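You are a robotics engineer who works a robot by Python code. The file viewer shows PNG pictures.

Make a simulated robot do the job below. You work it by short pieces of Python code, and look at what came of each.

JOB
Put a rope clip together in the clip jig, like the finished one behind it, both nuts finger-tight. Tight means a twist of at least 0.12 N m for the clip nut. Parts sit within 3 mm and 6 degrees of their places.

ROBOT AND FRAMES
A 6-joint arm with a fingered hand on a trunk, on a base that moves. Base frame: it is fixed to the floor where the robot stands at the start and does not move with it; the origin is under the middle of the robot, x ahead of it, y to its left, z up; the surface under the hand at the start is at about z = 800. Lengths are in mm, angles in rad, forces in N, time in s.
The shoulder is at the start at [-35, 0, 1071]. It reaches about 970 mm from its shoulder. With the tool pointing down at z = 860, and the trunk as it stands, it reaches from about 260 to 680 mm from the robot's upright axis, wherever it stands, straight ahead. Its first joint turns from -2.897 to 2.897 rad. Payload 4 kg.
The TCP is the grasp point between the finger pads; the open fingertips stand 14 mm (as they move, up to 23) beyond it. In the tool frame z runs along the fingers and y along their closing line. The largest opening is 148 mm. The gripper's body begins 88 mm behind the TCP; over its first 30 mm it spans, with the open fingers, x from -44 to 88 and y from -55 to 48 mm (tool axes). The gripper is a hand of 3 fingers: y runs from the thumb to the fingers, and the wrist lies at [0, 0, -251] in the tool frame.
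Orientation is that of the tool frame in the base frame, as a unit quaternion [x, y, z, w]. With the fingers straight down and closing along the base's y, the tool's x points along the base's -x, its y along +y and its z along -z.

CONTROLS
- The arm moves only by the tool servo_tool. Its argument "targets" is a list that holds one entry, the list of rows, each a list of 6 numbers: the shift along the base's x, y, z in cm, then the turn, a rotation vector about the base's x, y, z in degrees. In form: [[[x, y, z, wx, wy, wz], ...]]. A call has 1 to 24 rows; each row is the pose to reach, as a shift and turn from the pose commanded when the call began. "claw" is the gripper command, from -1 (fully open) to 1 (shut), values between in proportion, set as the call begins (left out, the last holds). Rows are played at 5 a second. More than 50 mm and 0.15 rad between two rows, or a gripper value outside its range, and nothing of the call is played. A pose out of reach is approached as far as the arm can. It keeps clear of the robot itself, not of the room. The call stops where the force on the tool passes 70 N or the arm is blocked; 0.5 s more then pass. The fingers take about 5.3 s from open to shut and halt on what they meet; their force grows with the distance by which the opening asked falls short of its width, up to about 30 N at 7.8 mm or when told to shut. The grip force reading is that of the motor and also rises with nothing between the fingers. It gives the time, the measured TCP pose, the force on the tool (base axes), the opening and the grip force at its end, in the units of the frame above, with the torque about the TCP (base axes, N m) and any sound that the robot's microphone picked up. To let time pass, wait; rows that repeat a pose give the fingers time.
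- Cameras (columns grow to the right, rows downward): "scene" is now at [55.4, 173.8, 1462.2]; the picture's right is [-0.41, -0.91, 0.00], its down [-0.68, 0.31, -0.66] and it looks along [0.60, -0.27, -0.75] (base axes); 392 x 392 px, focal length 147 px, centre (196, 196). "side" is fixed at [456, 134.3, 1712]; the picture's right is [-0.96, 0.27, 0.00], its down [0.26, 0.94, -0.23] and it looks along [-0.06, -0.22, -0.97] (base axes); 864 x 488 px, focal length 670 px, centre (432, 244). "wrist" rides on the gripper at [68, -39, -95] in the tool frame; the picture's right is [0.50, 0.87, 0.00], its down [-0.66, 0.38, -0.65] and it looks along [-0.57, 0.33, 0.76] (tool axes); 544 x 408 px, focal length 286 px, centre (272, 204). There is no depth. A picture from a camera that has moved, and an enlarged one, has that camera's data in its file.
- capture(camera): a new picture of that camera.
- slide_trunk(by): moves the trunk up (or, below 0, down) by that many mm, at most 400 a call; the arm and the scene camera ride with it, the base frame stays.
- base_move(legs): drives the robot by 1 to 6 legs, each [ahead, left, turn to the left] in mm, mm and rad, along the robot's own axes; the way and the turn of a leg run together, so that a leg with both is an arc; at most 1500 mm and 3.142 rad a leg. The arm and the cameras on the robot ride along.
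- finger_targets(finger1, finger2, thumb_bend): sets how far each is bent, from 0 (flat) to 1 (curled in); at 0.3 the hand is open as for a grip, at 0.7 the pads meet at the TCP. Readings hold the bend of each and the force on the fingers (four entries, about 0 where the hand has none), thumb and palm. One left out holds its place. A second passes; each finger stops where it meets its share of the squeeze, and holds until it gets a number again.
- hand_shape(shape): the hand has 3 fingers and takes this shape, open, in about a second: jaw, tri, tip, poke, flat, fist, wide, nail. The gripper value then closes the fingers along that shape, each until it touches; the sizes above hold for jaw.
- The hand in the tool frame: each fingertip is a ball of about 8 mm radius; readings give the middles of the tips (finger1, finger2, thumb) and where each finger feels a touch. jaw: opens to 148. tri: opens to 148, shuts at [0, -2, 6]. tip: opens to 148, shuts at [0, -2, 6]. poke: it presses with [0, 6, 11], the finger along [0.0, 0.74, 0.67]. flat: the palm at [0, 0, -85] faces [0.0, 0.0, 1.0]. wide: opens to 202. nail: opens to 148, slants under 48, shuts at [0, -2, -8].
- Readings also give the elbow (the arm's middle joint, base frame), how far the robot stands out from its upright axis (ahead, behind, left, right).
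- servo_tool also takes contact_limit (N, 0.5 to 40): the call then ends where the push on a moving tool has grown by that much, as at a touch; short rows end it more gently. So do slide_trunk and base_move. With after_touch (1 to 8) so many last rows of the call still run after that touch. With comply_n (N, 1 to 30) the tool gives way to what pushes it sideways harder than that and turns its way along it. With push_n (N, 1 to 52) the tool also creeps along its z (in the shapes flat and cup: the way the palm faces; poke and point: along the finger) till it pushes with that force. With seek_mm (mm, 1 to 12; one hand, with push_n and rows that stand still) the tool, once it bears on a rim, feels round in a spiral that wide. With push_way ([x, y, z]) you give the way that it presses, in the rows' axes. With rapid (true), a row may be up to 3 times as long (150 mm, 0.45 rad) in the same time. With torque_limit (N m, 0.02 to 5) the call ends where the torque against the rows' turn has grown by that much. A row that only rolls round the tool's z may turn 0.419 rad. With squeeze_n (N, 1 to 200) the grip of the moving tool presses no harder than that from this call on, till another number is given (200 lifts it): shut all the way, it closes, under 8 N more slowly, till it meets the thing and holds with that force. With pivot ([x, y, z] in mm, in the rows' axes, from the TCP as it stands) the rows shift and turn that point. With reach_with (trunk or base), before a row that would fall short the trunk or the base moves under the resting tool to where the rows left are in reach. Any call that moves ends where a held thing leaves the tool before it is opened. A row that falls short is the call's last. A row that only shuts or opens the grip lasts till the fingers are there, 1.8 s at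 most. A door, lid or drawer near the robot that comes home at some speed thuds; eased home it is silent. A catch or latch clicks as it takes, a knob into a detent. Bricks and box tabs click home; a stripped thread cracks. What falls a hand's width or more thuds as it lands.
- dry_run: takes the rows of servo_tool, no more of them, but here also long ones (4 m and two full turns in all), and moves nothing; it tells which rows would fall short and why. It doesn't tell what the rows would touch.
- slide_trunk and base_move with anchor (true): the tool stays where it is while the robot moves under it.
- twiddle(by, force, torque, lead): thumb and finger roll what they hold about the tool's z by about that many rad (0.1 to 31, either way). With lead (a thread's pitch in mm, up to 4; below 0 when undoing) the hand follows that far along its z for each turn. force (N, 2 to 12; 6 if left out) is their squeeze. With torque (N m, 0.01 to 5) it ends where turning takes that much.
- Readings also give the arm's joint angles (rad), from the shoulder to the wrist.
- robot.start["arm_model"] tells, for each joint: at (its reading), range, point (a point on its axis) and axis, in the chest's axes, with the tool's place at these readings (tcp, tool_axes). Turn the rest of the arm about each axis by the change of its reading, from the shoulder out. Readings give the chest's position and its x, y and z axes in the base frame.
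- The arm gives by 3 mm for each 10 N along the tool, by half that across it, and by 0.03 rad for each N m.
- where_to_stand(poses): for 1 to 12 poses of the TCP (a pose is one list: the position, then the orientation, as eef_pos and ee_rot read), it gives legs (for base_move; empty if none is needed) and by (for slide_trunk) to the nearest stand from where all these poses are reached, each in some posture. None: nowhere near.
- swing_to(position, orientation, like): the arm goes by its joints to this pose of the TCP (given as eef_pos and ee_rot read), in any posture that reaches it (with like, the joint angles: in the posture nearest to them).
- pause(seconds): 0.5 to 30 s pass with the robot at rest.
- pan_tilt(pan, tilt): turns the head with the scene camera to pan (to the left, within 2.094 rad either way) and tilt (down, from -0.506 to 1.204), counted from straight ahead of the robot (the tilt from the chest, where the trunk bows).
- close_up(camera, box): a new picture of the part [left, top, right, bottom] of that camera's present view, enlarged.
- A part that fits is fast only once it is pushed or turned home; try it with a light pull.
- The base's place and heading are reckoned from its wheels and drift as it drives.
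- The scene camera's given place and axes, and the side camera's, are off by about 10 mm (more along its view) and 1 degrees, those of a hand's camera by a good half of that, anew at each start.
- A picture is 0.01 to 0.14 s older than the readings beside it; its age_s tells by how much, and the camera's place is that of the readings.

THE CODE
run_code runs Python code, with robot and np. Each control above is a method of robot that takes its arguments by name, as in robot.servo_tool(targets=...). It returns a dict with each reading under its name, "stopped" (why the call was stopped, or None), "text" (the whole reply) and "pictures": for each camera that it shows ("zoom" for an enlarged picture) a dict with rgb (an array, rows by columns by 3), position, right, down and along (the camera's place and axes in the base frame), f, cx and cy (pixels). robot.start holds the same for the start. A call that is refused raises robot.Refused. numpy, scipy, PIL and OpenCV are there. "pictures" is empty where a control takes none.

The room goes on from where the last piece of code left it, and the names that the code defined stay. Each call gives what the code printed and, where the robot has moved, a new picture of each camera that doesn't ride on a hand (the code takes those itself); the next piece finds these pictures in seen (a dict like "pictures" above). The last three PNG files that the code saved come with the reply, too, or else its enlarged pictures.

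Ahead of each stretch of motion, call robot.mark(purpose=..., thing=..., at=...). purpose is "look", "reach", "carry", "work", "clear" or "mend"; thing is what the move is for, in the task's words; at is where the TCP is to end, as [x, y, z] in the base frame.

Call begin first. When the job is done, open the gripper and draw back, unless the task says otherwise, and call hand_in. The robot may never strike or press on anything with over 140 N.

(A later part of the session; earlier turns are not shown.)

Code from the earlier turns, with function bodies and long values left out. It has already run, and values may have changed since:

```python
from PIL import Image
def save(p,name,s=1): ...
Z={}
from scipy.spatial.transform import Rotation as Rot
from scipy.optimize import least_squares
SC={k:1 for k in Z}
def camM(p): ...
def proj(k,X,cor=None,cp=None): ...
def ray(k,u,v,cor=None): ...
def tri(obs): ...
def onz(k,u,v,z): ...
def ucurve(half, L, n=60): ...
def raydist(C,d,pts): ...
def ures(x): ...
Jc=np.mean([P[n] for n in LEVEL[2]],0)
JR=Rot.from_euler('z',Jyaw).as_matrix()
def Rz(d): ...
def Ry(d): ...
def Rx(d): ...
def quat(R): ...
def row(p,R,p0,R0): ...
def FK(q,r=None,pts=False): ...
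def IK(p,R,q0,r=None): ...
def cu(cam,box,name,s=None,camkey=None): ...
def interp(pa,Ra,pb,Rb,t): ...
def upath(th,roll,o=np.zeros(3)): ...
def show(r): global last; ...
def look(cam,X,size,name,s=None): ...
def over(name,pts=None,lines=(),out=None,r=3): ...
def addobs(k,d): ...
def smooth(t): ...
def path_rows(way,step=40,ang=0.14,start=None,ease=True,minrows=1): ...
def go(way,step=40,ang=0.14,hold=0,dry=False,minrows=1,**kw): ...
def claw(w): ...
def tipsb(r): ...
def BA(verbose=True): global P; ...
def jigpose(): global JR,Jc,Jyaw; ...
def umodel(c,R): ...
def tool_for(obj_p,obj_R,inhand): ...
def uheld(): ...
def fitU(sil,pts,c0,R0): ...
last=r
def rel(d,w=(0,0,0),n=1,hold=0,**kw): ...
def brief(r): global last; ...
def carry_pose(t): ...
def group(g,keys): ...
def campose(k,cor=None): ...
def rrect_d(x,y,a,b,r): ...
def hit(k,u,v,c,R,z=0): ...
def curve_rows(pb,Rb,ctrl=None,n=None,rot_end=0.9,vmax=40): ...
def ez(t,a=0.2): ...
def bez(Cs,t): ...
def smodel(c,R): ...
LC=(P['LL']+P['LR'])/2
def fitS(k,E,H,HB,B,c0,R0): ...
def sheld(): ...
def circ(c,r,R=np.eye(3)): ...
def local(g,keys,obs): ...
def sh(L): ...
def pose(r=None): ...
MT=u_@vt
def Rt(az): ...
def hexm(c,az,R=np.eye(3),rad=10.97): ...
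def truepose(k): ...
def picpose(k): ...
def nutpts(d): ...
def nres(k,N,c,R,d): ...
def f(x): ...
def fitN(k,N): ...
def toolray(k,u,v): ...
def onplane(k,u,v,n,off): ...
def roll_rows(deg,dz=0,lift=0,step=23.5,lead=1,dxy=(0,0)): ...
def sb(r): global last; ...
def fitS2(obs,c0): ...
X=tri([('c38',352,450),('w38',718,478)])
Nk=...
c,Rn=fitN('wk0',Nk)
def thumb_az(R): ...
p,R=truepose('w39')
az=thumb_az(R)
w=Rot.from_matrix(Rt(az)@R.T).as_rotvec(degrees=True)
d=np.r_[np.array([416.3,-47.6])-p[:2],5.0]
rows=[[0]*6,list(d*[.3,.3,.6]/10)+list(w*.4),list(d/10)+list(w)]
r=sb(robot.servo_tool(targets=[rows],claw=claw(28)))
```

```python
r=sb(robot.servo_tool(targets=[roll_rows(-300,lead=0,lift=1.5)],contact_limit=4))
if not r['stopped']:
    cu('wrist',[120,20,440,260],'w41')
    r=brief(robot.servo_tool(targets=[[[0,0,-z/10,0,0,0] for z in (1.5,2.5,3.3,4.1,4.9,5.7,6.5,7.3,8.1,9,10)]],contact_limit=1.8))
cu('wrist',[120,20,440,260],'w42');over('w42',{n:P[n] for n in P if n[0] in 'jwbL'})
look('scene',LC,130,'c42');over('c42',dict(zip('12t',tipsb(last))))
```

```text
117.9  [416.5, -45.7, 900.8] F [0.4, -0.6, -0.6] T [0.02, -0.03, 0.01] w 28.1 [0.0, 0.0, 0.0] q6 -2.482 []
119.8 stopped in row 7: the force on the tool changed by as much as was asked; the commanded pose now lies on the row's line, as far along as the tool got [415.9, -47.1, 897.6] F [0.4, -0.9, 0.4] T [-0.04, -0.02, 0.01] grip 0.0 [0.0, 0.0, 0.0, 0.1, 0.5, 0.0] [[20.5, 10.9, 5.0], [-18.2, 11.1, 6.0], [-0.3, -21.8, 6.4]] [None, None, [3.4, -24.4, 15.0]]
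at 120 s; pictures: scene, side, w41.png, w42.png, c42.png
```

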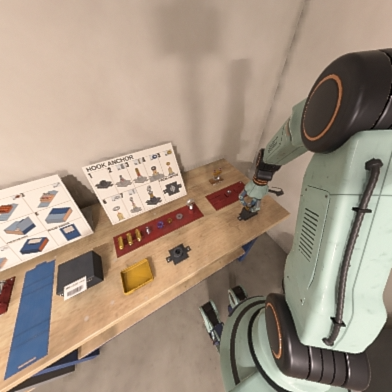

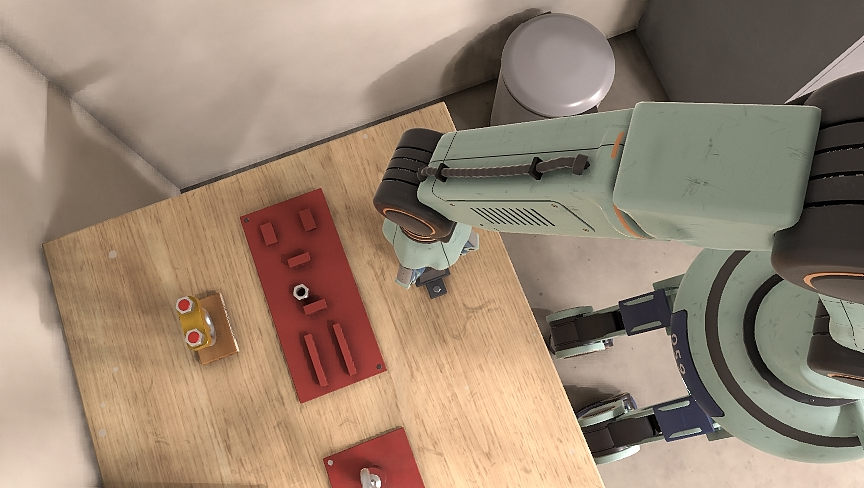

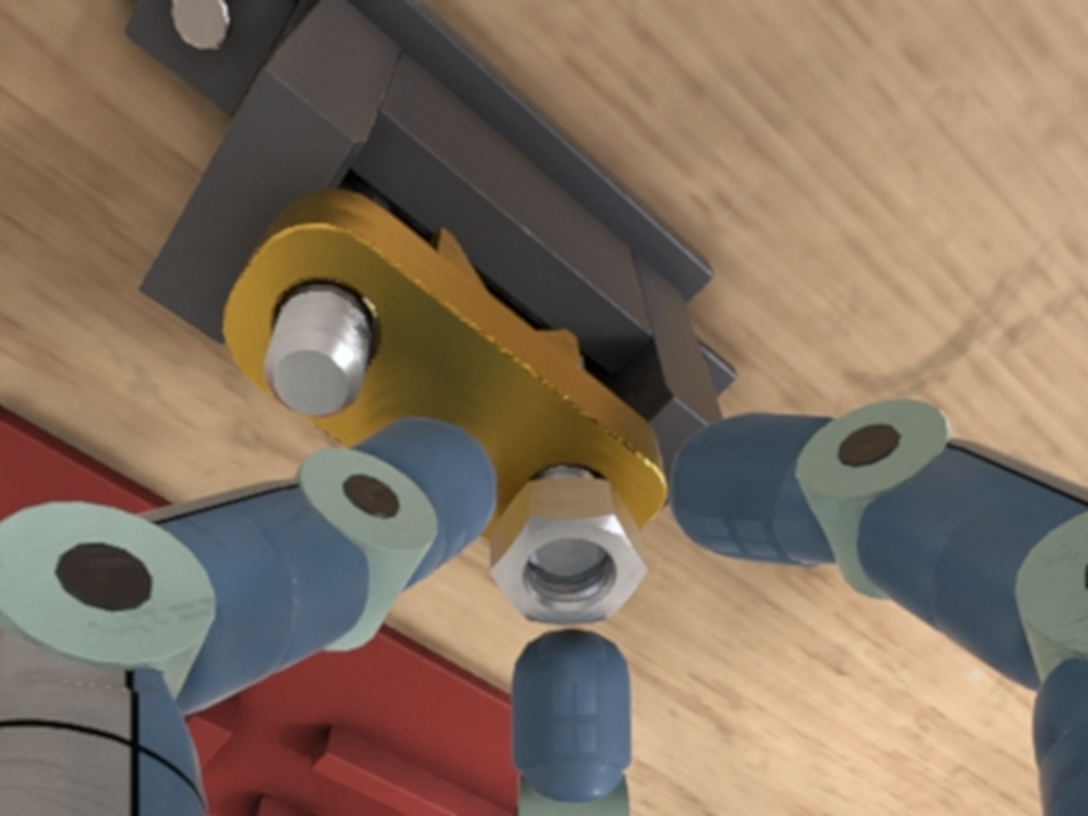

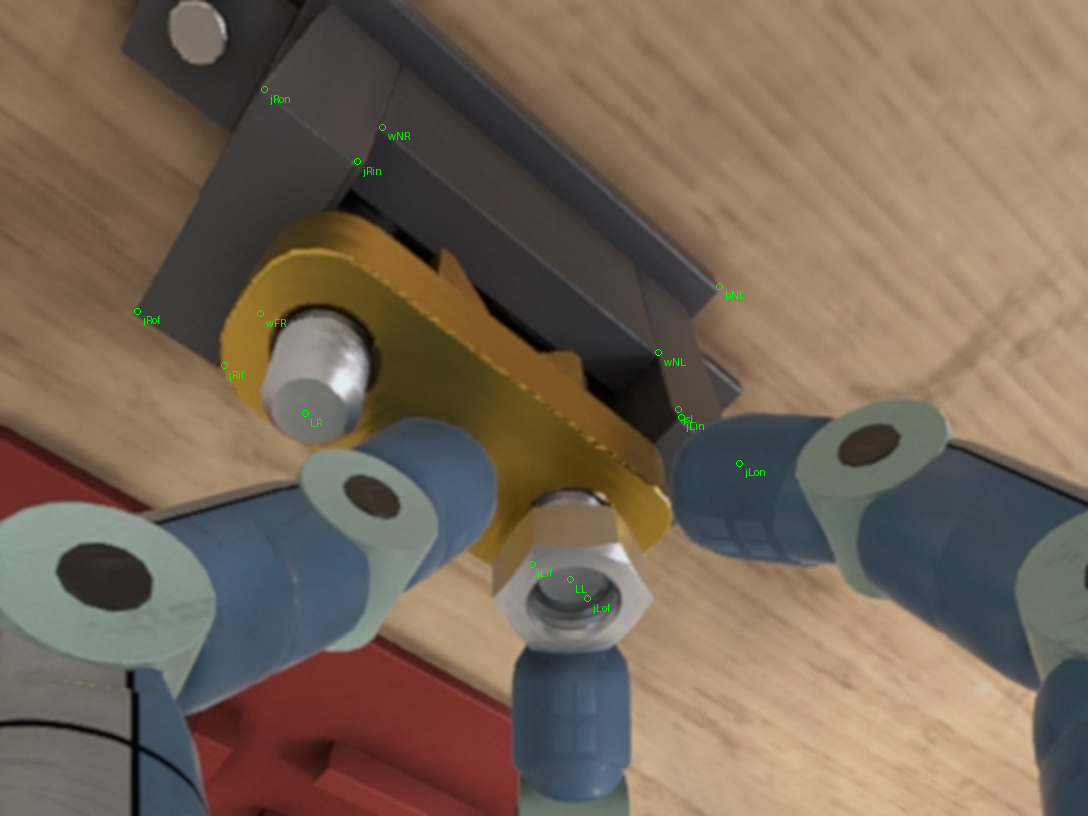

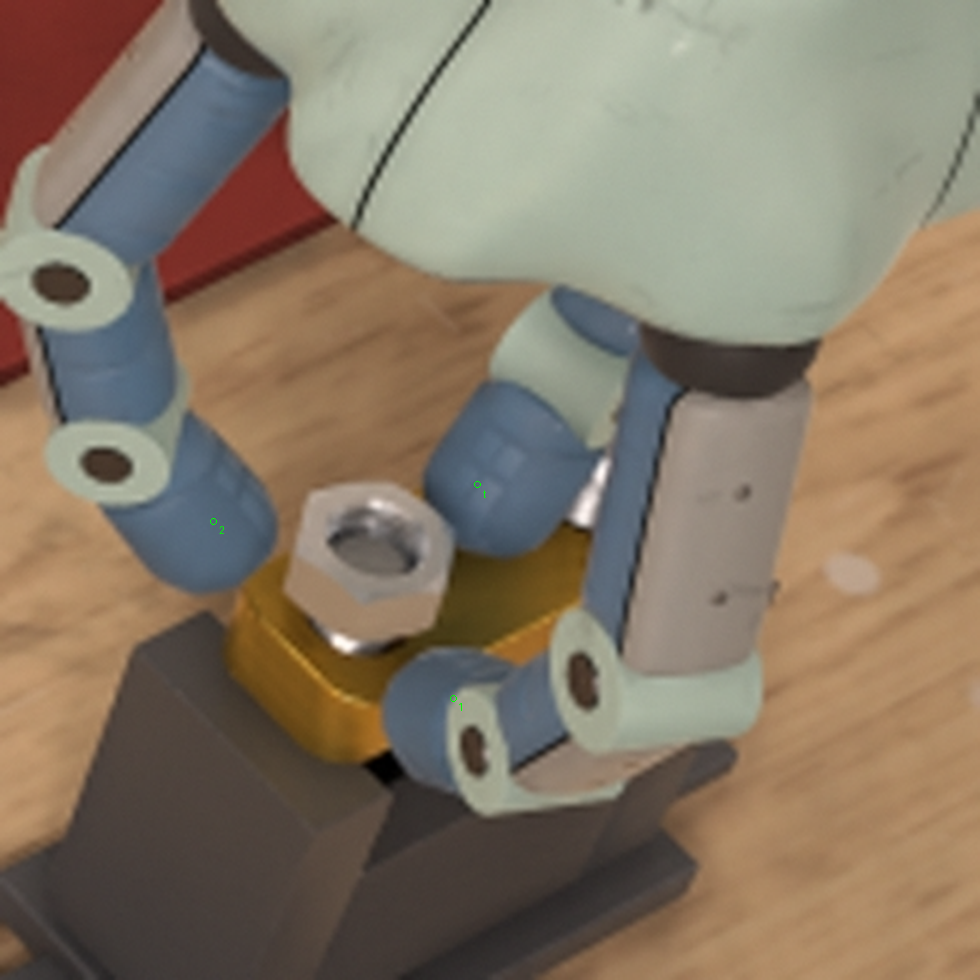

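```python
robot.mark(purpose='work',thing='clip nut',at=[416.2,-47,898.5])
zo=0.0
r=sb(robot.servo_tool(targets=[[[0,0,.3,0,0,0]]]));zo=3.0
def ok(r,lim=6): return not r['stopped'] and np.linalg.norm(r['ft_force'])<lim
def fwd(deg=300,sq=8,tl=0.12,step=23.5,dz=None):
    global zo
    dz=-1.75*deg/360 if dz is None else dz
    r=sb(robot.servo_tool(targets=[roll_rows(deg,dz=dz,step=step)],claw=1,squeeze_n=sq,torque_limit=tl,contact_limit=8));zo+=dz;print('   ',r['fingertips'],r.get('touch'),'zo',round(zo,2));return r
def back(deg=300,to=3.0,high=4.0,w=26):
    global zo
    rows=roll_rows(-deg,lead=0);n=len(rows)
    for i,x in enumerate(rows): x[2]=((high if i<n-1 else to)-zo)/10
    rows=[[0]*6]+rows
    r=sb(robot.servo_tool(targets=[rows],claw=claw(w),contact_limit=6));zo=to;return r
def sheet(names,out,cols=2):
    ims=[Z[n]['rgb'] for n in names]
    while len(ims)%cols: ims.append(ims[0]*0)
    Image.fromarray(np.vstack([np.hstack(ims[i:i+cols]) for i in range(0,len(ims),cols)])).save(out)
BOX=[225,140,337,224]
names=[]
def snap(n): cu('wrist',BOX,n);names.append(n)
snap('k0')
r=fwd();snap('k1')
if ok(r):
    r=back();snap('k2')
    if ok(r): r=fwd();snap('k3')
import os
for n in names: os.remove(n+'.png')
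sheet(names,'sheet.png')
```

```text
120.4  [414.3, -46.6, 900.4] F [-0.4, -0.6, 0.8] T [0.01, 0.01, -0.01] w 31.1 [0.0, 0.0, 0.1] q6 -2.482 []
124.7  [416.0, -45.9, 899.0] F [0.2, -1.0, 0.5] T [0.0, 0.02, 0.01] w 15.2 [6.0, 5.8, 6.6] q6 2.756 []
    [[14.1, 8.3, 4.9], [-13.7, 8.3, 6.4], [-0.1, -14.2, 5.7]] [[9.6, 4.5, 5.0], [-8.9, 5.5, 6.1], [-0.7, -9.2, 5.6]] zo 1.54
Traceback (most recent call last):
  File "code73", line 26, in <module>
    r=back();snap('k2')
  File "code73", line 15, in back
    r=sb(robot.servo_tool(targets=[rows],claw=claw(w),contact_limit=6));zo=to;return r
         ~~~~~~~~~~~~~~~~^^^^^^^^^^^^^^^^^^^^^^^^^^^^^^^^^^^^^^^^^^^^^
Refused: row 2 steps farther than a row can; nothing moved
at 125 s; pictures: scene, side, k0.png, k1.png
```

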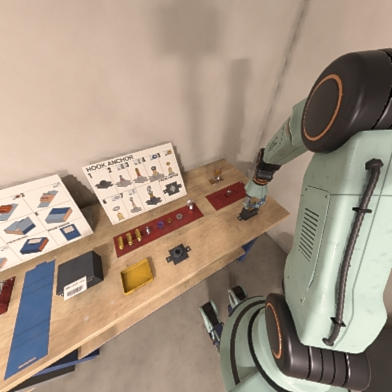

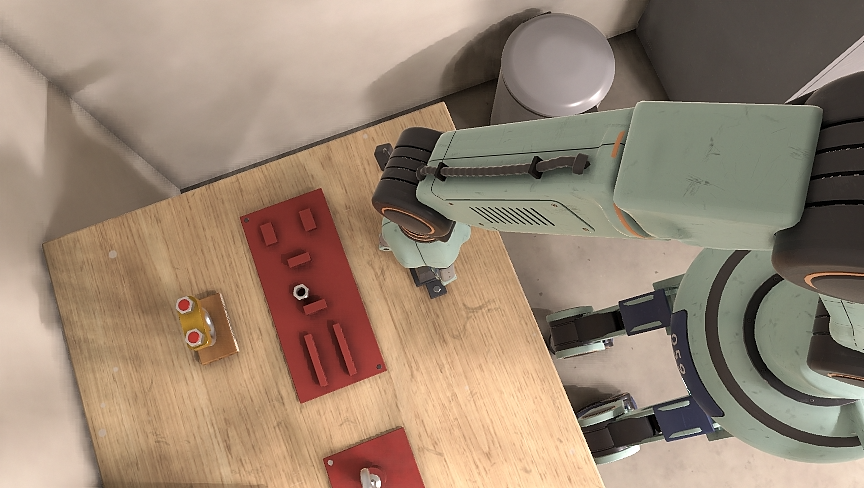

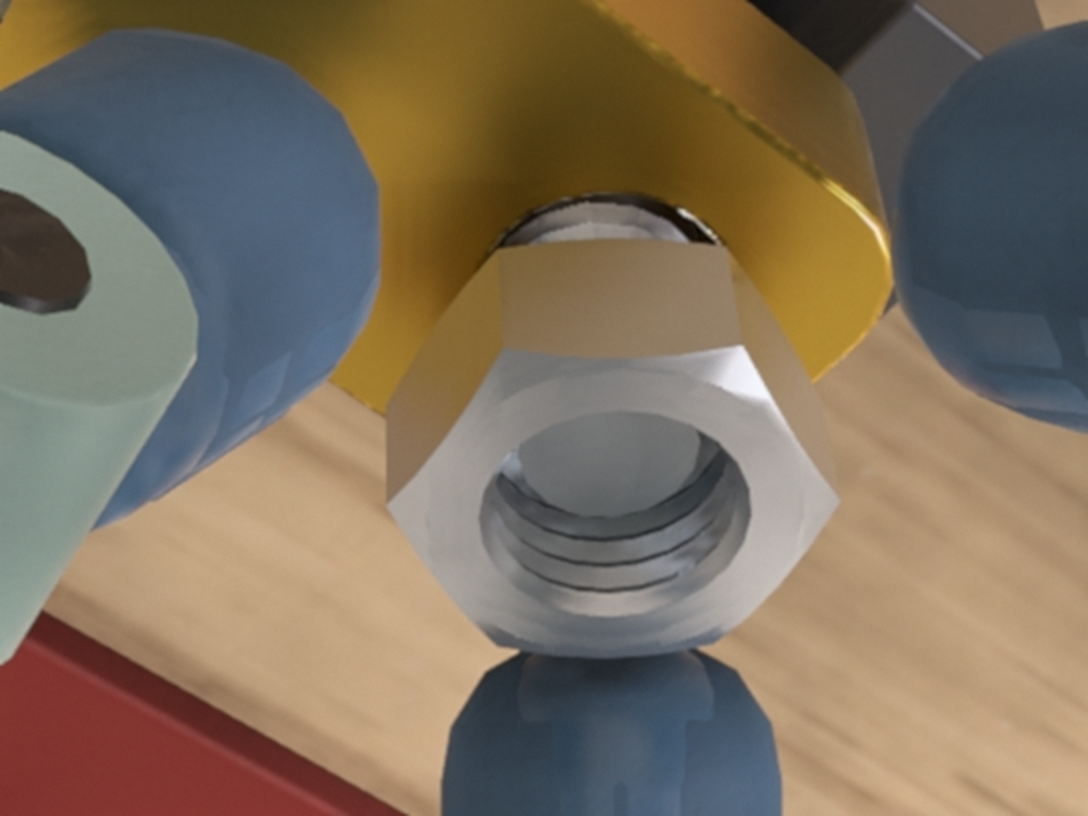

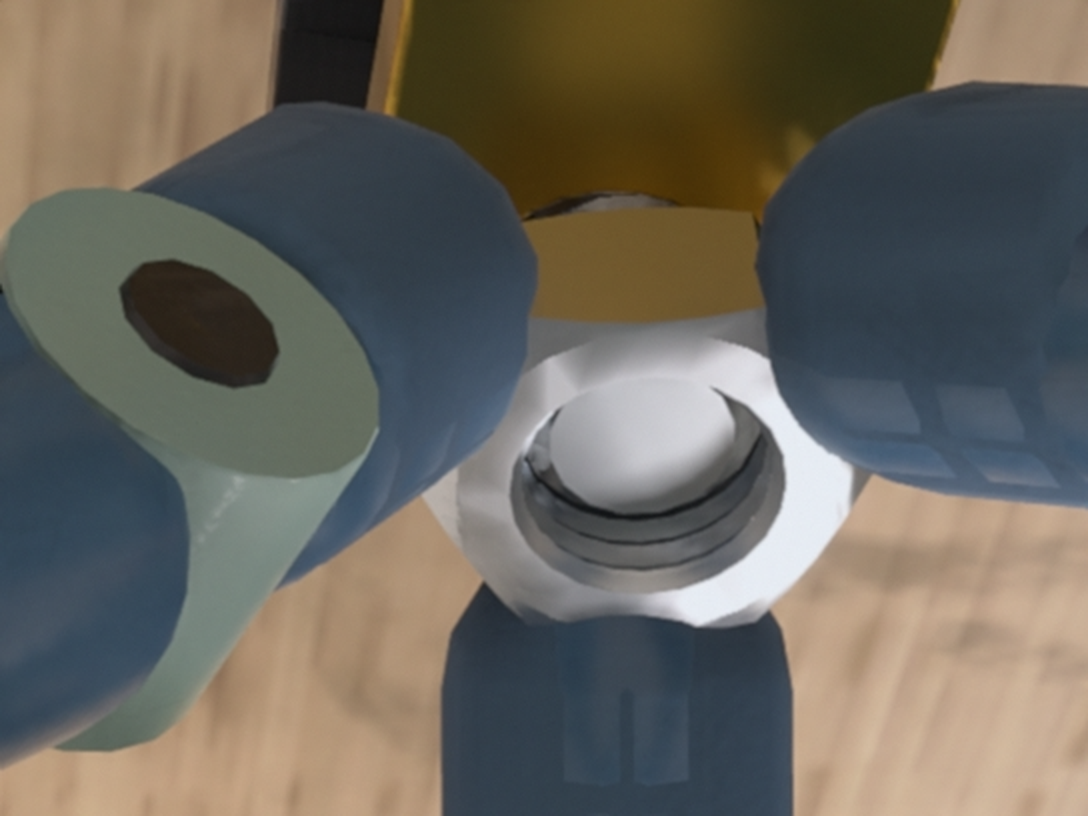

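```python
def back(deg=300,to=3.0,high=4.0,w=26):
    global zo
    rows=roll_rows(-deg,lead=0);n=len(rows)
    for i,x in enumerate(rows): x[2]=(min(high,zo+0.7*(i+1),to+0.7*(n-1-i))-zo)/10
    rows=[[0]*6]+rows
    r=sb(robot.servo_tool(targets=[rows],claw=claw(w),contact_limit=6));zo+=rows[-1][2]*10;return r
def flush():
    global names
    for n in names: os.remove(n+'.png')
    sheet(names,'sheet.png');names=[]
names=[]
for i in range(2):
    r=back(to=2.6);snap('b%d'%i)
    if not ok(r): break
    r=fwd();snap('f%d'%i)
    if not ok(r): break
flush()
```

```text
128.7  [416.5, -44.9, 901.2] F [-0.5, -0.1, -0.1] T [-0.02, 0.02, -0.03] w 24.8 [0.0, 0.1, 0.1] q6 -2.477 []
132.8  [415.5, -45.5, 897.9] F [0.4, -0.3, -0.3] T [-0.01, 0.02, 0.02] w 12.8 [8.1, 7.4, 9.0] q6 2.77 []
    [[14.0, 8.3, 6.3], [-11.6, 6.5, 6.0], [0.0, -15.3, 6.2]] [[9.3, 5.4, 6.1], [-7.2, 4.0, 6.6], [-0.1, -9.5, 6.2]] zo 1.14
136.8  [415.2, -46.2, 901.3] F [-0.5, -0.3, -0.4] T [0.01, -0.02, 0.0] w 24.4 [0.0, 0.0, 0.0] q6 -2.47 []
140.9  [415.4, -46.3, 898.7] F [1.0, 0.0, 1.1] T [-0.03, -0.04, 0.02] w 13.7 [7.9, 7.2, 8.5] q6 2.768 []
    [[13.8, 6.3, 6.4], [-12.8, 7.6, 5.8], [0.3, -15.2, 5.7]] [[9.0, 4.2, 5.9], [-8.3, 4.5, 5.7], [0.4, -10.0, 5.6]] zo 1.14
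Traceback (most recent call last):
  File "code74", line 18, in <module>
    flush()
    ~~~~~^^
  File "code74", line 10, in flush
    for n in names: os.remove(n+'.png')
                    ^^
NameError: name 'os' is not defined. Did you forget to import 'os'?
at 141 s; pictures: scene, side, f0.png, b1.png, f1.png
```

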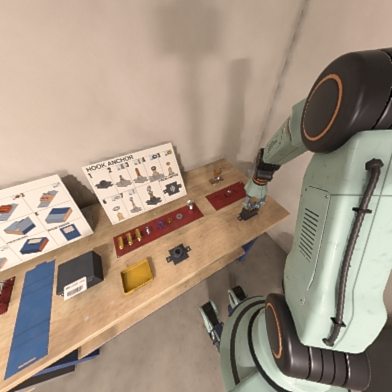

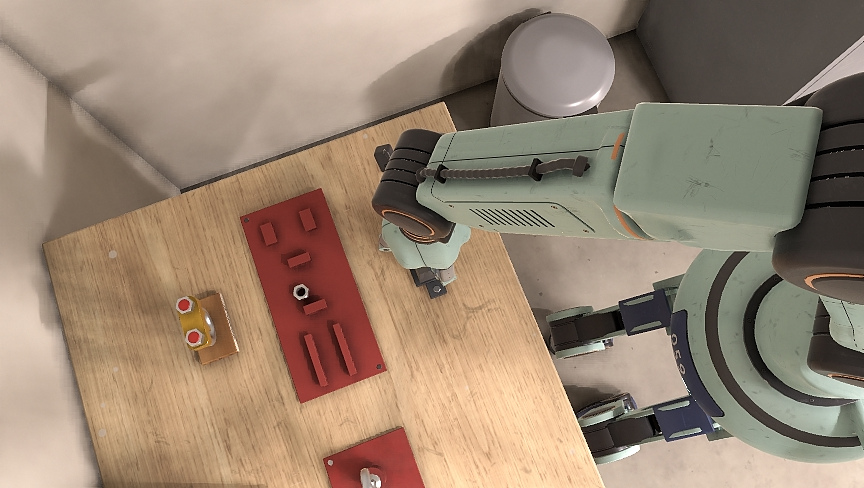

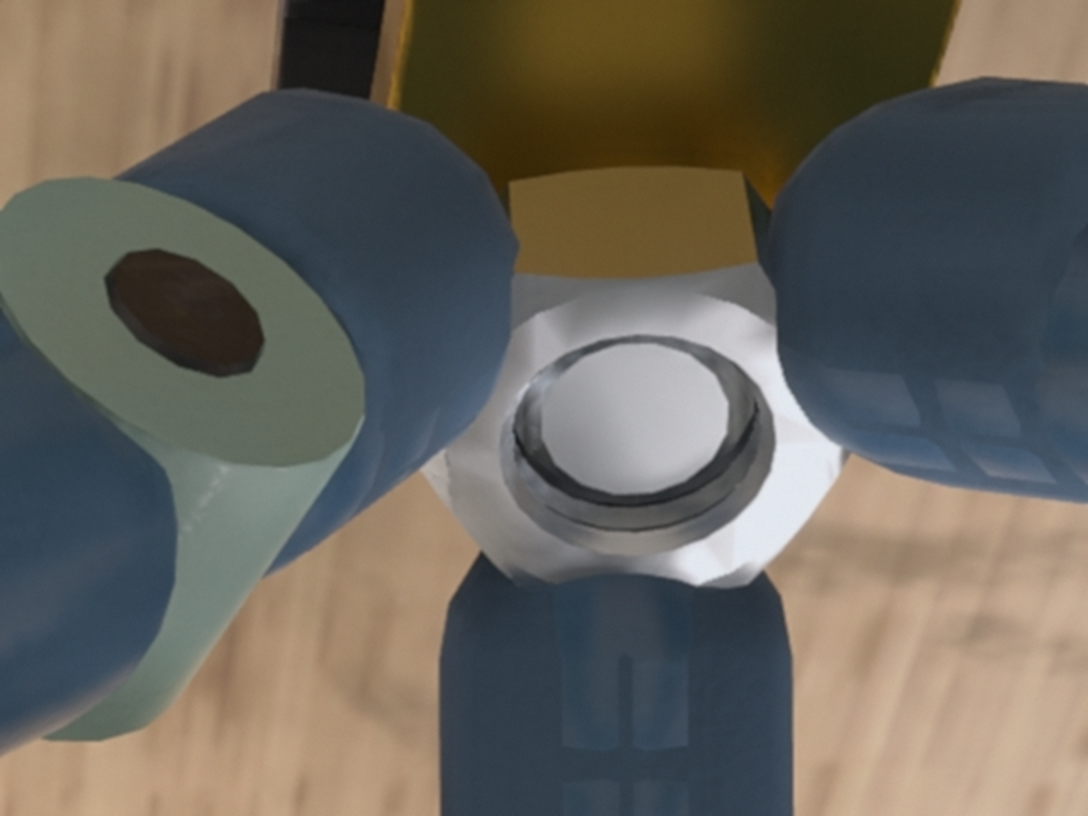

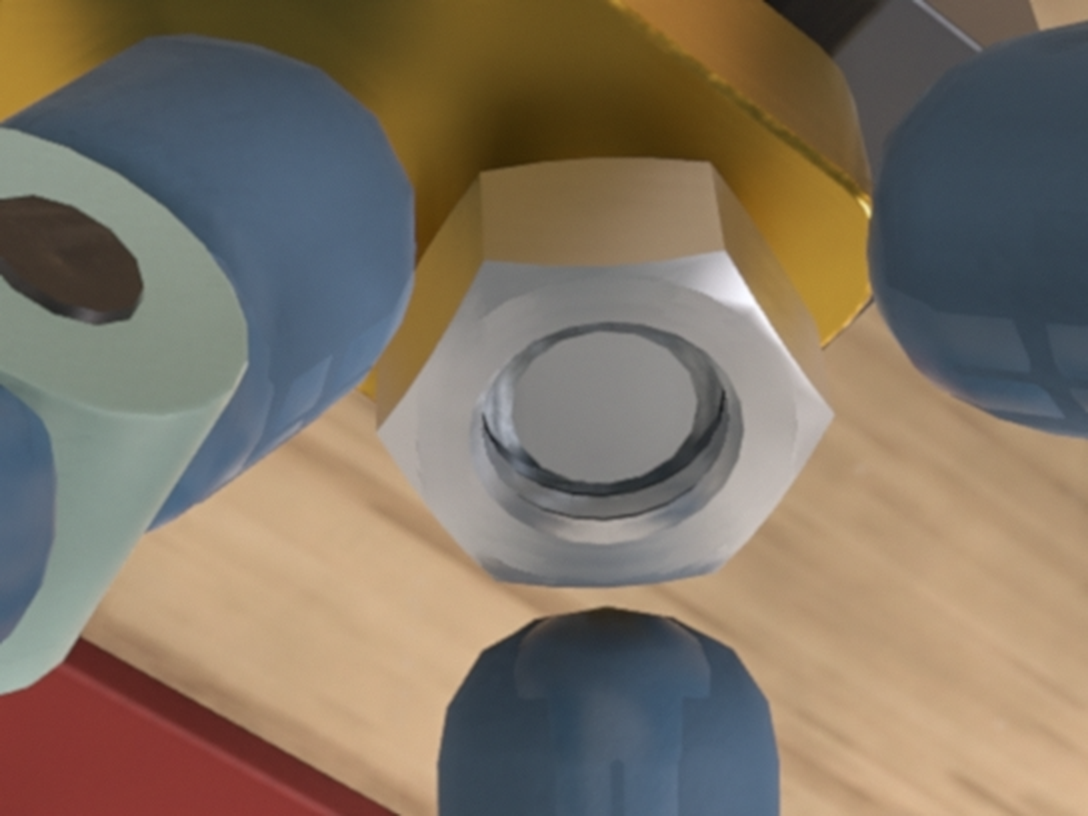

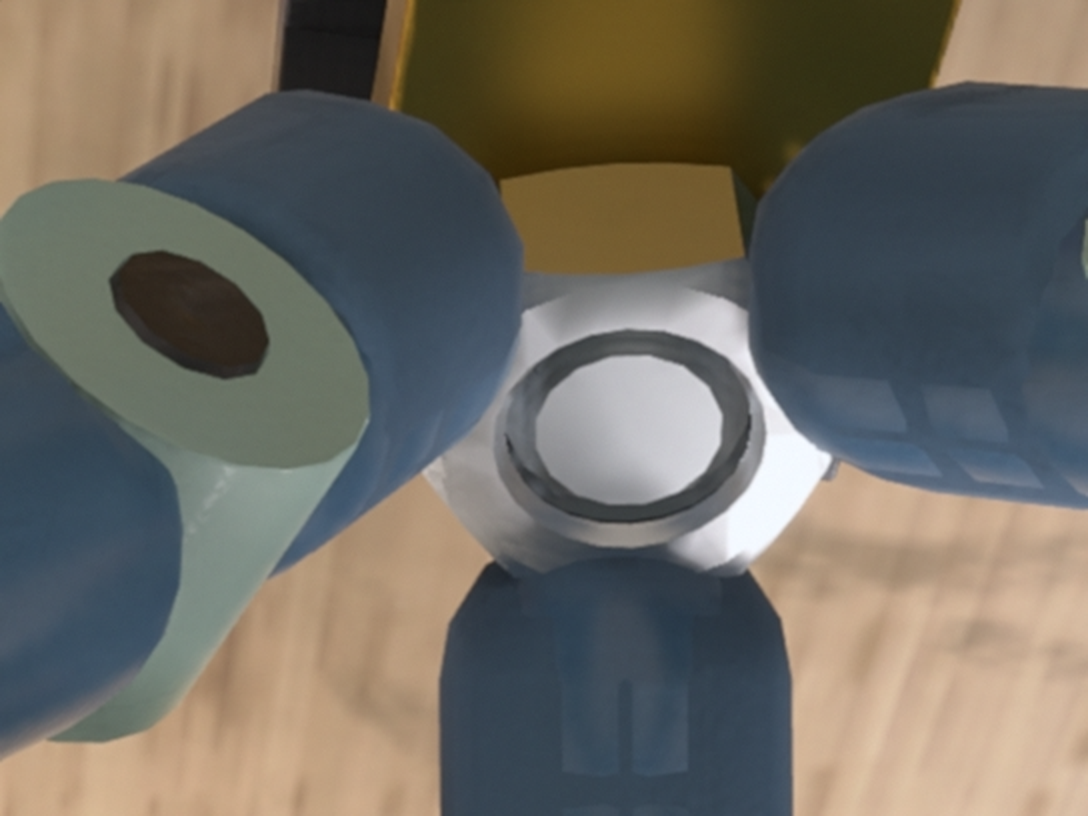

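```python
import os
names=[]
for i in range(2):
    r=back(to=2.1);snap('b%d'%i)
    if not ok(r): break
    r=fwd(sq=12,step=19,dz=-1.3);snap('f%d'%i)
    if not ok(r): break
flush()
look('scene',LC,110,'c43')
```

```text
145.1  [416.0, -46.3, 899.5] F [0.1, 0.0, 0.2] T [-0.03, 0.01, 0.01] w 25.6 [0.0, 0.0, 0.0] q6 -2.473 []
149.8  [416.8, -47.1, 898.0] F [0.0, -2.1, -0.1] T [-0.02, 0.0, 0.06] w 15.0 [11.7, 9.7, 12.6] q6 2.765 []
    [[12.6, 7.9, 5.8], [-14.4, 6.7, 5.4], [-0.5, -13.9, 6.0]] [[8.2, 4.7, 6.3], [-8.0, 3.8, 6.0], [0.4, -9.5, 5.7]] zo 0.8
153.9  [416.6, -47.1, 899.4] F [1.2, -0.4, -0.2] T [0.03, 0.0, 0.01] w 27.2 [0.1, 0.0, 0.0] q6 -2.473 []
155.5 stopped in row 2: the force on the tool changed by as much as was asked; the commanded pos [414.9, -45.2, 902.6] F [-0.3, 2.3, 3.9] T [0.01, 0.0, 0.0] w 16.6 [8.3, 8.3, 4.5] q6 -2.464 []
    [[10.2, 4.7, 4.1], [-10.6, 5.8, 3.3], [-0.1, -10.7, 3.5]] [[7.5, 3.2, 11.3], [-8.3, 4.9, 12.6], [-0.2, -10.3, 11.4]] zo 0.8
at 155 s; pictures: scene, side, sheet.png, c43.png
```

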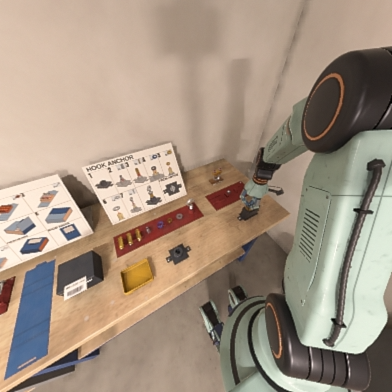

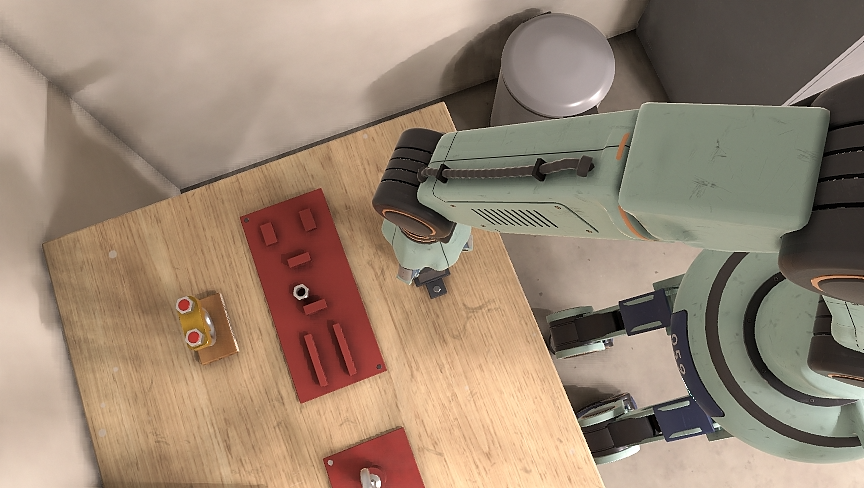

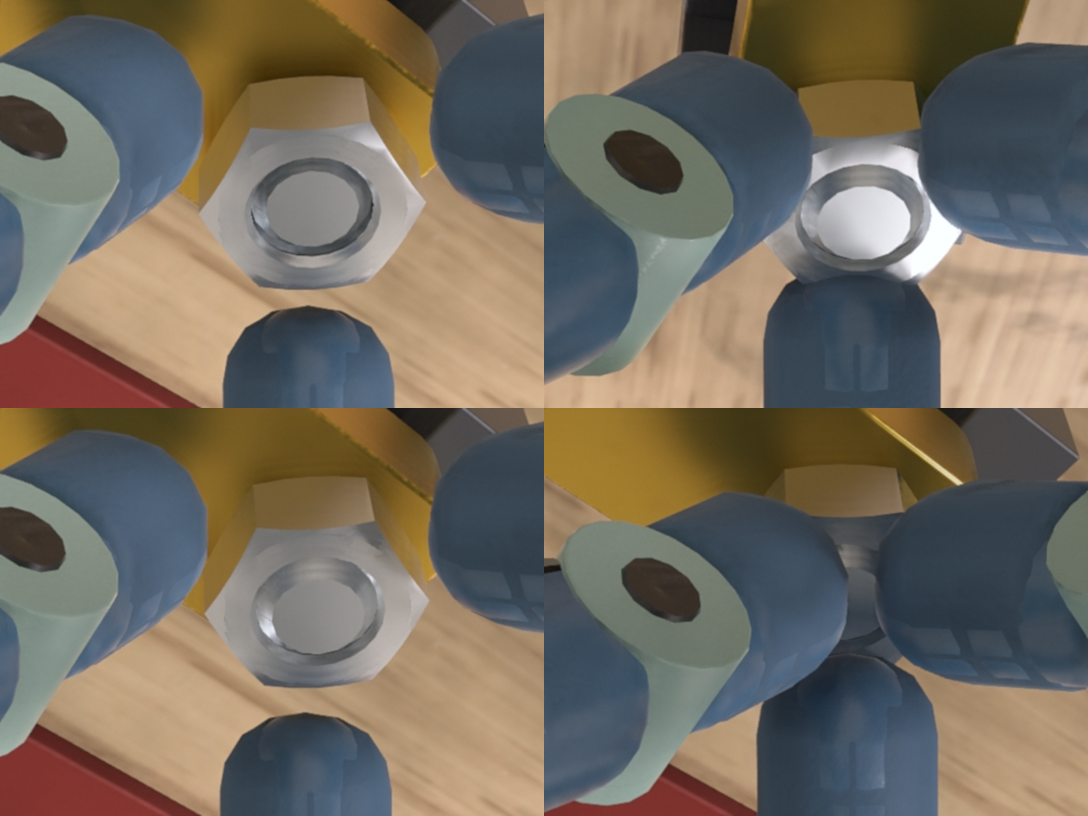

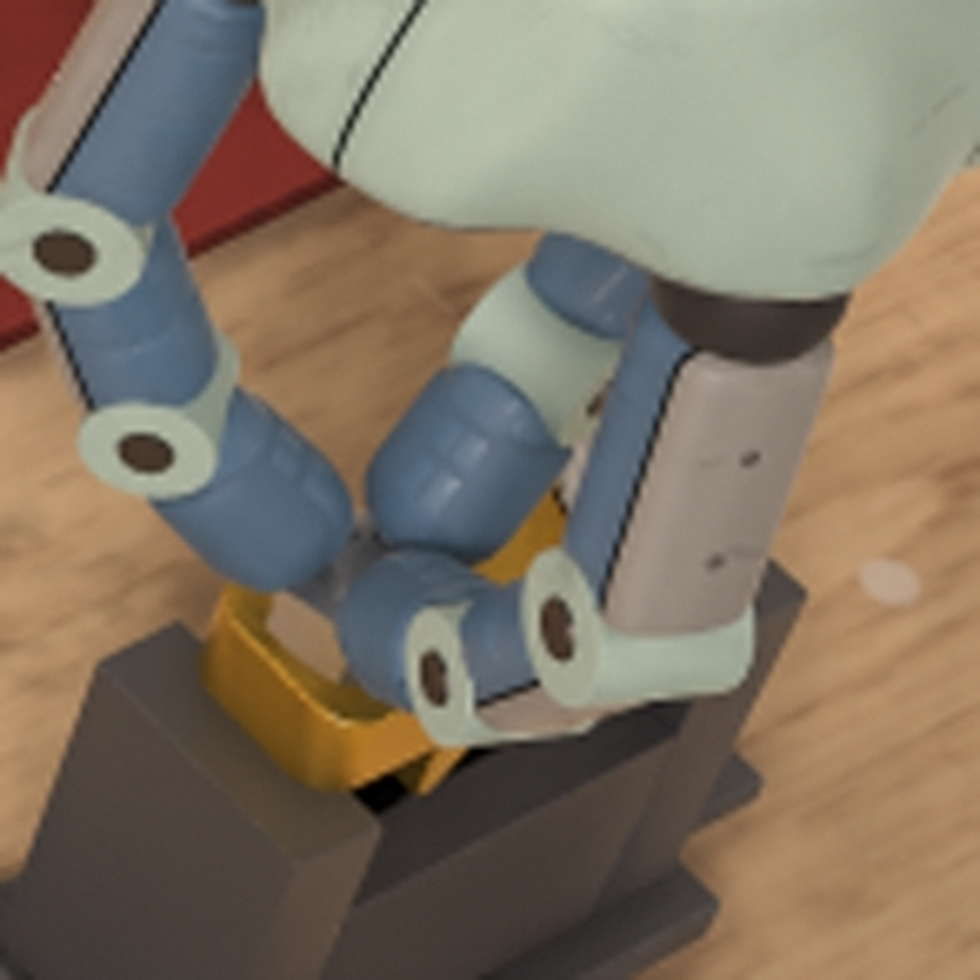

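```python
robot.mark(purpose='work',thing='clip nut',at=[416,-46.7,897])
r=sb(robot.servo_tool(targets=[[[0]*6]],claw=claw(24)))
r=brief(robot.servo_tool(targets=[[[0.03,-0.05,-z/10,0,0,0] for z in (1.2,2.2,3.0,3.8,4.6,5.4,6.2,7,7.8,8.6)]],contact_limit=2))
names=[];snap('a0')
r=brief(robot.servo_tool(targets=[[[0]*6]*3],claw=1,squeeze_n=12,push_n=3));snap('a1')
flush()
```

```text
156.7  [414.8, -46.2, 900.0] F [0.5, 0.4, 0.6] T [0.02, -0.02, 0.03] w 23.7 [0.0, 0.0, 0.1] q6 -2.464 []
158.6 stopped in row 7: the force on the tool changed by as much as was asked; the commanded pose now lies on the row's line, as far along as the tool got [415.7, -46.8, 897.6] F [0.5, 0.6, 0.1] T [0.0, -0.01, 0.0] grip 0.2 [0.0, 0.1, 0.0, 0.1, 0.4, 0.0] [[17.2, 10.1, 5.3], [-17.2, 10.1, 6.8], [0.4, -19.7, 6.7]] [None, None, [2.8, -21.9, 14.9]]
160.4 None [416.6, -47.0, 896.3] F [0.34, -0.73, 2.68] T [-0.03, -0.04, 0.0] grip 11.9 [10.9, 11.1, 0.1, 0.0, 13.2, 0.0] [[13.4, 6.8, 5.7], [-13.4, 7.2, 5.2], [0.3, -14.5, 5.0]] [[7.6, 5.1, 5.3], [-8.4, 4.7, 5.2], [0.3, -10.5, 7.3]]
at 160 s; pictures: scene, side, sheet.png
```

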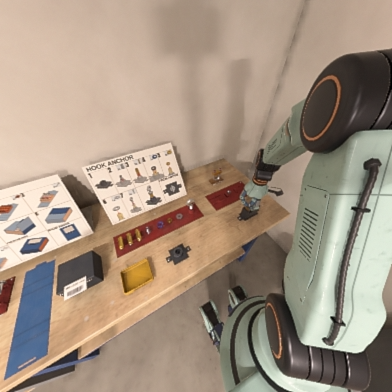

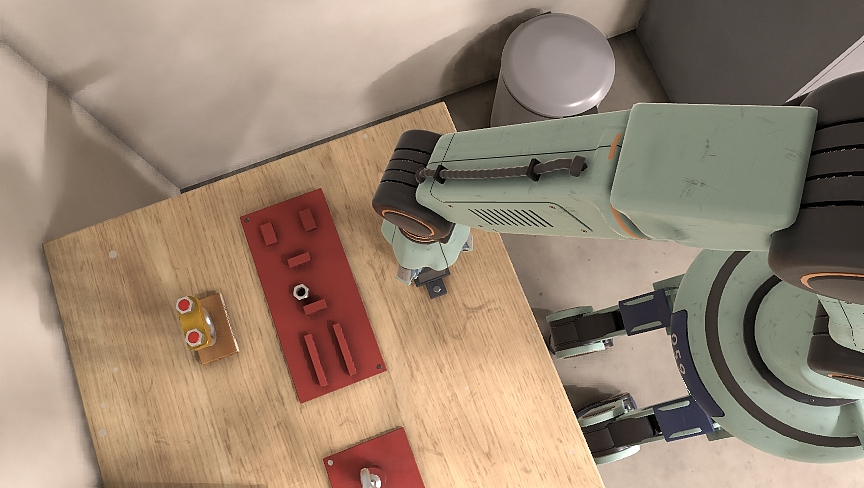

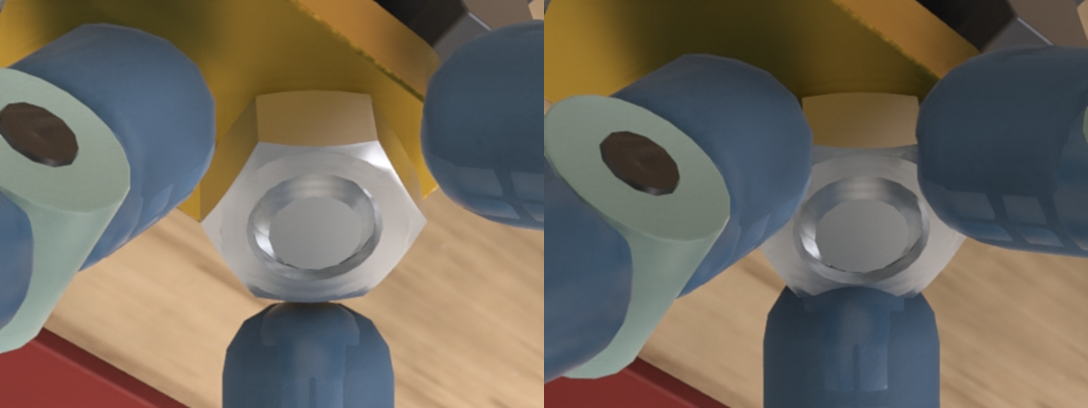

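```python
rows=[[0,0,0.09,0,0,-a] for a in np.arange(0,57,7)]
r=brief(robot.servo_tool(targets=[rows],squeeze_n=14,torque_limit=0.2,contact_limit=10));print(r['joint angles'][6]);names=[];snap('a0')
flush()
```

```text
162.6 None [416.6, -46.5, 896.2] F [1.0, -0.4, 2.5] T [0.0, 0.02, 0.03] grip 14.2 [13.1, 14.3, 0.1, 0.0, 15.8, 0.0] [[12.2, 6.9, 4.7], [-11.9, 8.1, 4.9], [0.3, -14.5, 5.0]] [[9.0, 4.3, 4.7], [-9.4, 4.2, 5.8], [-0.5, -10.3, 8.1]]
-1.487
at 163 s; pictures: scene, side, sheet.png
```

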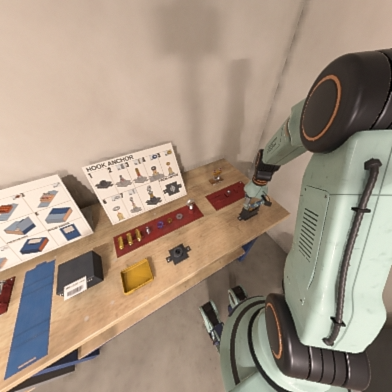

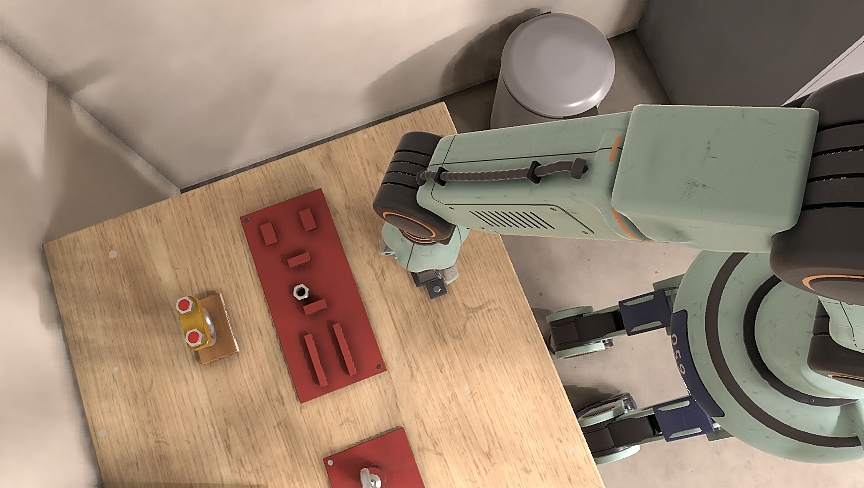

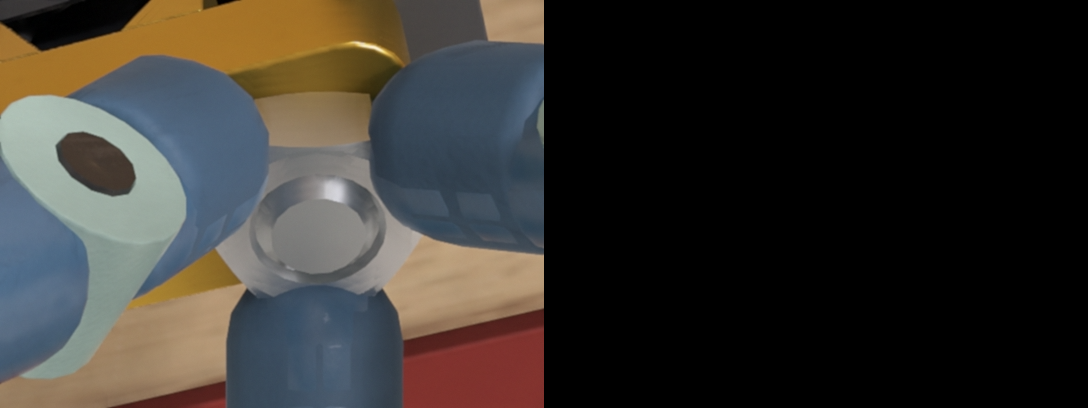

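```python
rows=[[0,0,0.15,0,0,-a] for a in np.arange(0,24)*6.5]
r=brief(robot.servo_tool(targets=[rows],squeeze_n=14,torque_limit=0.17,contact_limit=10));print(r['joint angles'][6]);print(r['text'][-200:]);names=[];snap('a0')
flush()
look('scene',LC,110,'c44')
```

```text
166.0 stopped in row 12: the torque grew by the amount asked; the commanded pose is now the measured one [416.6, -46.7, 896.4] F [0.8, 0.4, 0.3] T [0.02, 0.02, 0.29] grip 14.4 [15.2, 14.6, 0.1, 0.0, 15.9, 0.0] [[13.3, 4.7, 5.1], [-12.9, 9.6, 4.8], [-0.5, -14.8, 4.5]] [[9.5, 3.9, 5.1], [-8.1, 5.5, 4.8], [2.1, -10.1, 5.3]]
-0.347
855, 0.0033, -0.1694], [-0.0033, 1.0, 0.0], [0.1694, 0.0006, 0.9855]]
head pan, tilt: [-0.422, 0.848]
stopped in row 12: the torque grew by the amount asked; the commanded pose is now the measured one
at 166 s; pictures: scene, side, sheet.png, c44.png
```

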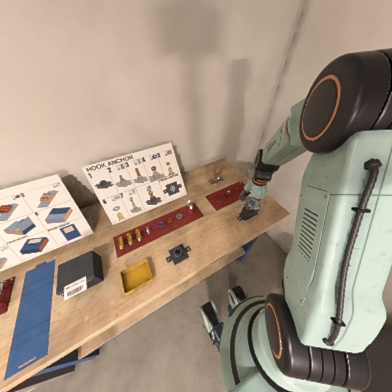

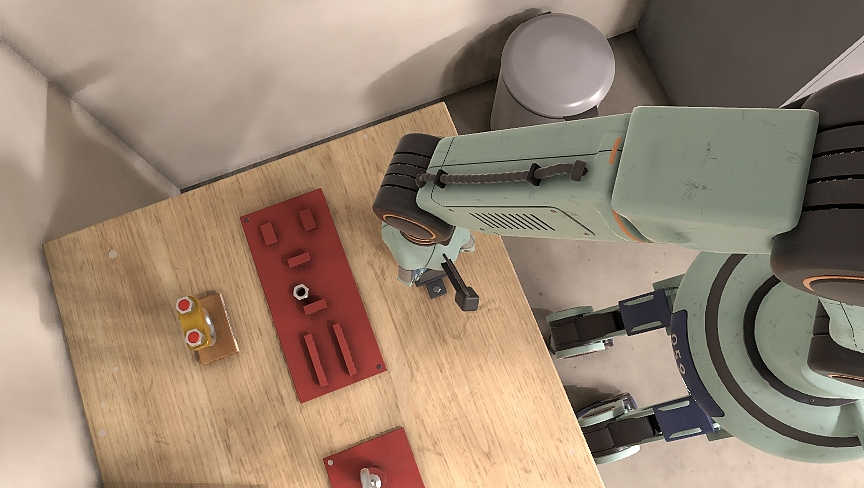

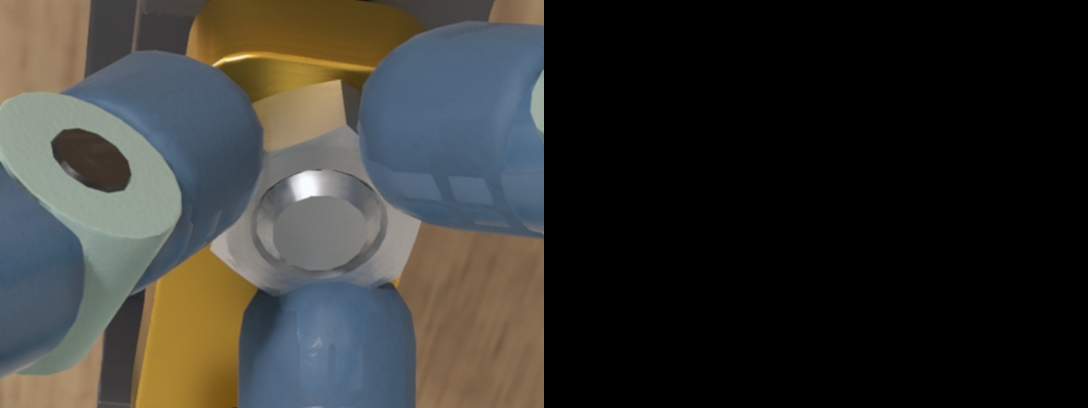

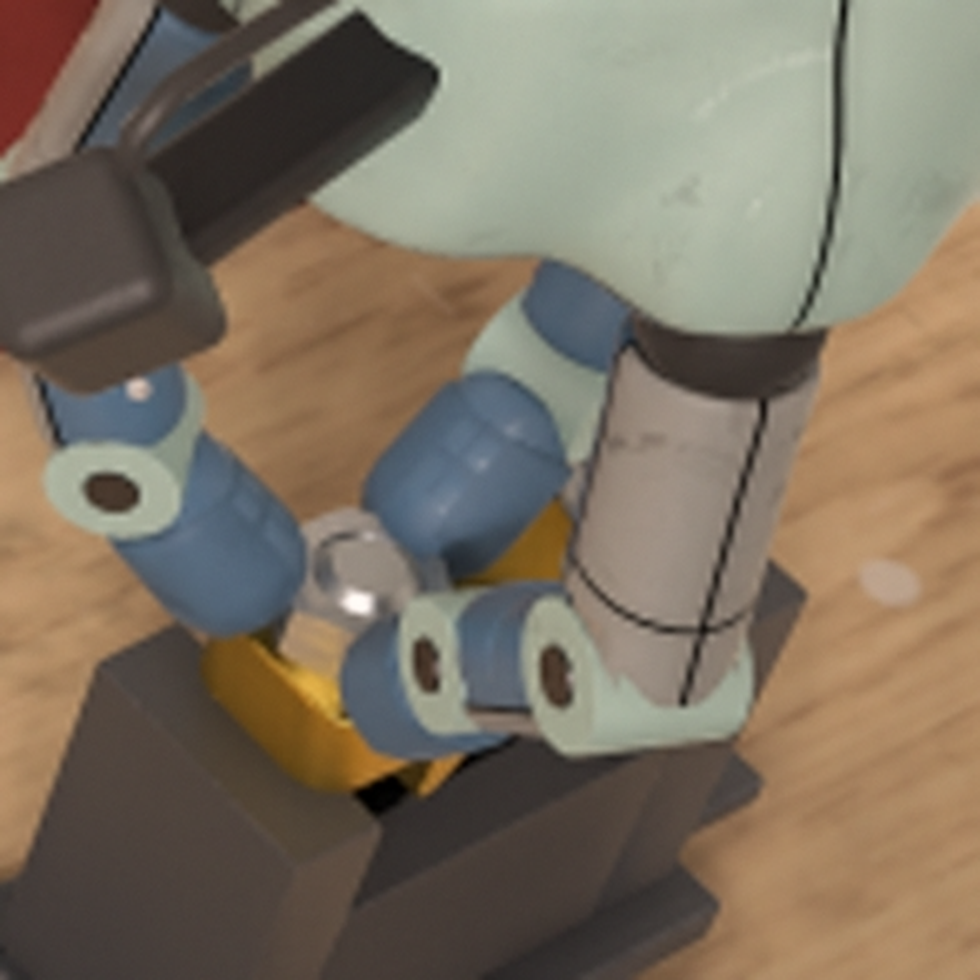

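```python
BIAS=np.array([-0.3,-0.3,-2.2])
def picpose(k):
    R=camM(Z[k])@MT.T;return Z[k]['position']-R@np.array([68,-39,-95.]),R
robot.mark(purpose='clear',thing='clip nut',at=[416.5,-46.7,918])
r=sb(robot.servo_tool(targets=[[[0]*6,[0,0,0.8,0,0,0],[0,0,2.2,0,0,0]]],claw=claw(22)))
names=[];snap('a0');flush()
pn=P['n2']+[0,0,5.0]
robot.mark(purpose='reach',thing='clip nut',at=(pn-BIAS).tolist())
p,R=pose();hov=pn+[0,0,22]
rows=curve_rows(hov,Rt(161),[p+[50,0,20],hov+[-15,0,75]],rot_end=0.9,vmax=32);print(len(rows))
r=brief(robot.servo_tool(targets=[rows]))
cu('wrist',[150,10,430,240],'w45');over('w45',P,[hexm(P['n2'],6)])
print(picpose('w45')[0],pose()[0],hov)
look('scene',LC,110,'c45')
```

```text
167.5  [416.2, -45.8, 920.0] F [0.6, 0.3, -0.2] T [-0.02, 0.01, 0.02] w 22.9 [0.1, 0.1, 0.0] q6 -0.332 []
9
169.7 None [590.4, -55.1, 840.7] F [1.2, -0.7, 0.0] T [0.02, -0.01, -0.02] grip 0.2 [0.1, 0.0, 0.1, 0.1, 0.1, 0.0] [[17.2, 8.7, 5.8], [-16.8, 9.7, 6.3], [-0.5, -19.4, 5.6]] None
[588.94 -56.96 837.74] [590.1 -55.4 838.5] [589.7  -55.2  840.82]
at 170 s; pictures: scene, side, sheet.png, w45.png, c45.png
```

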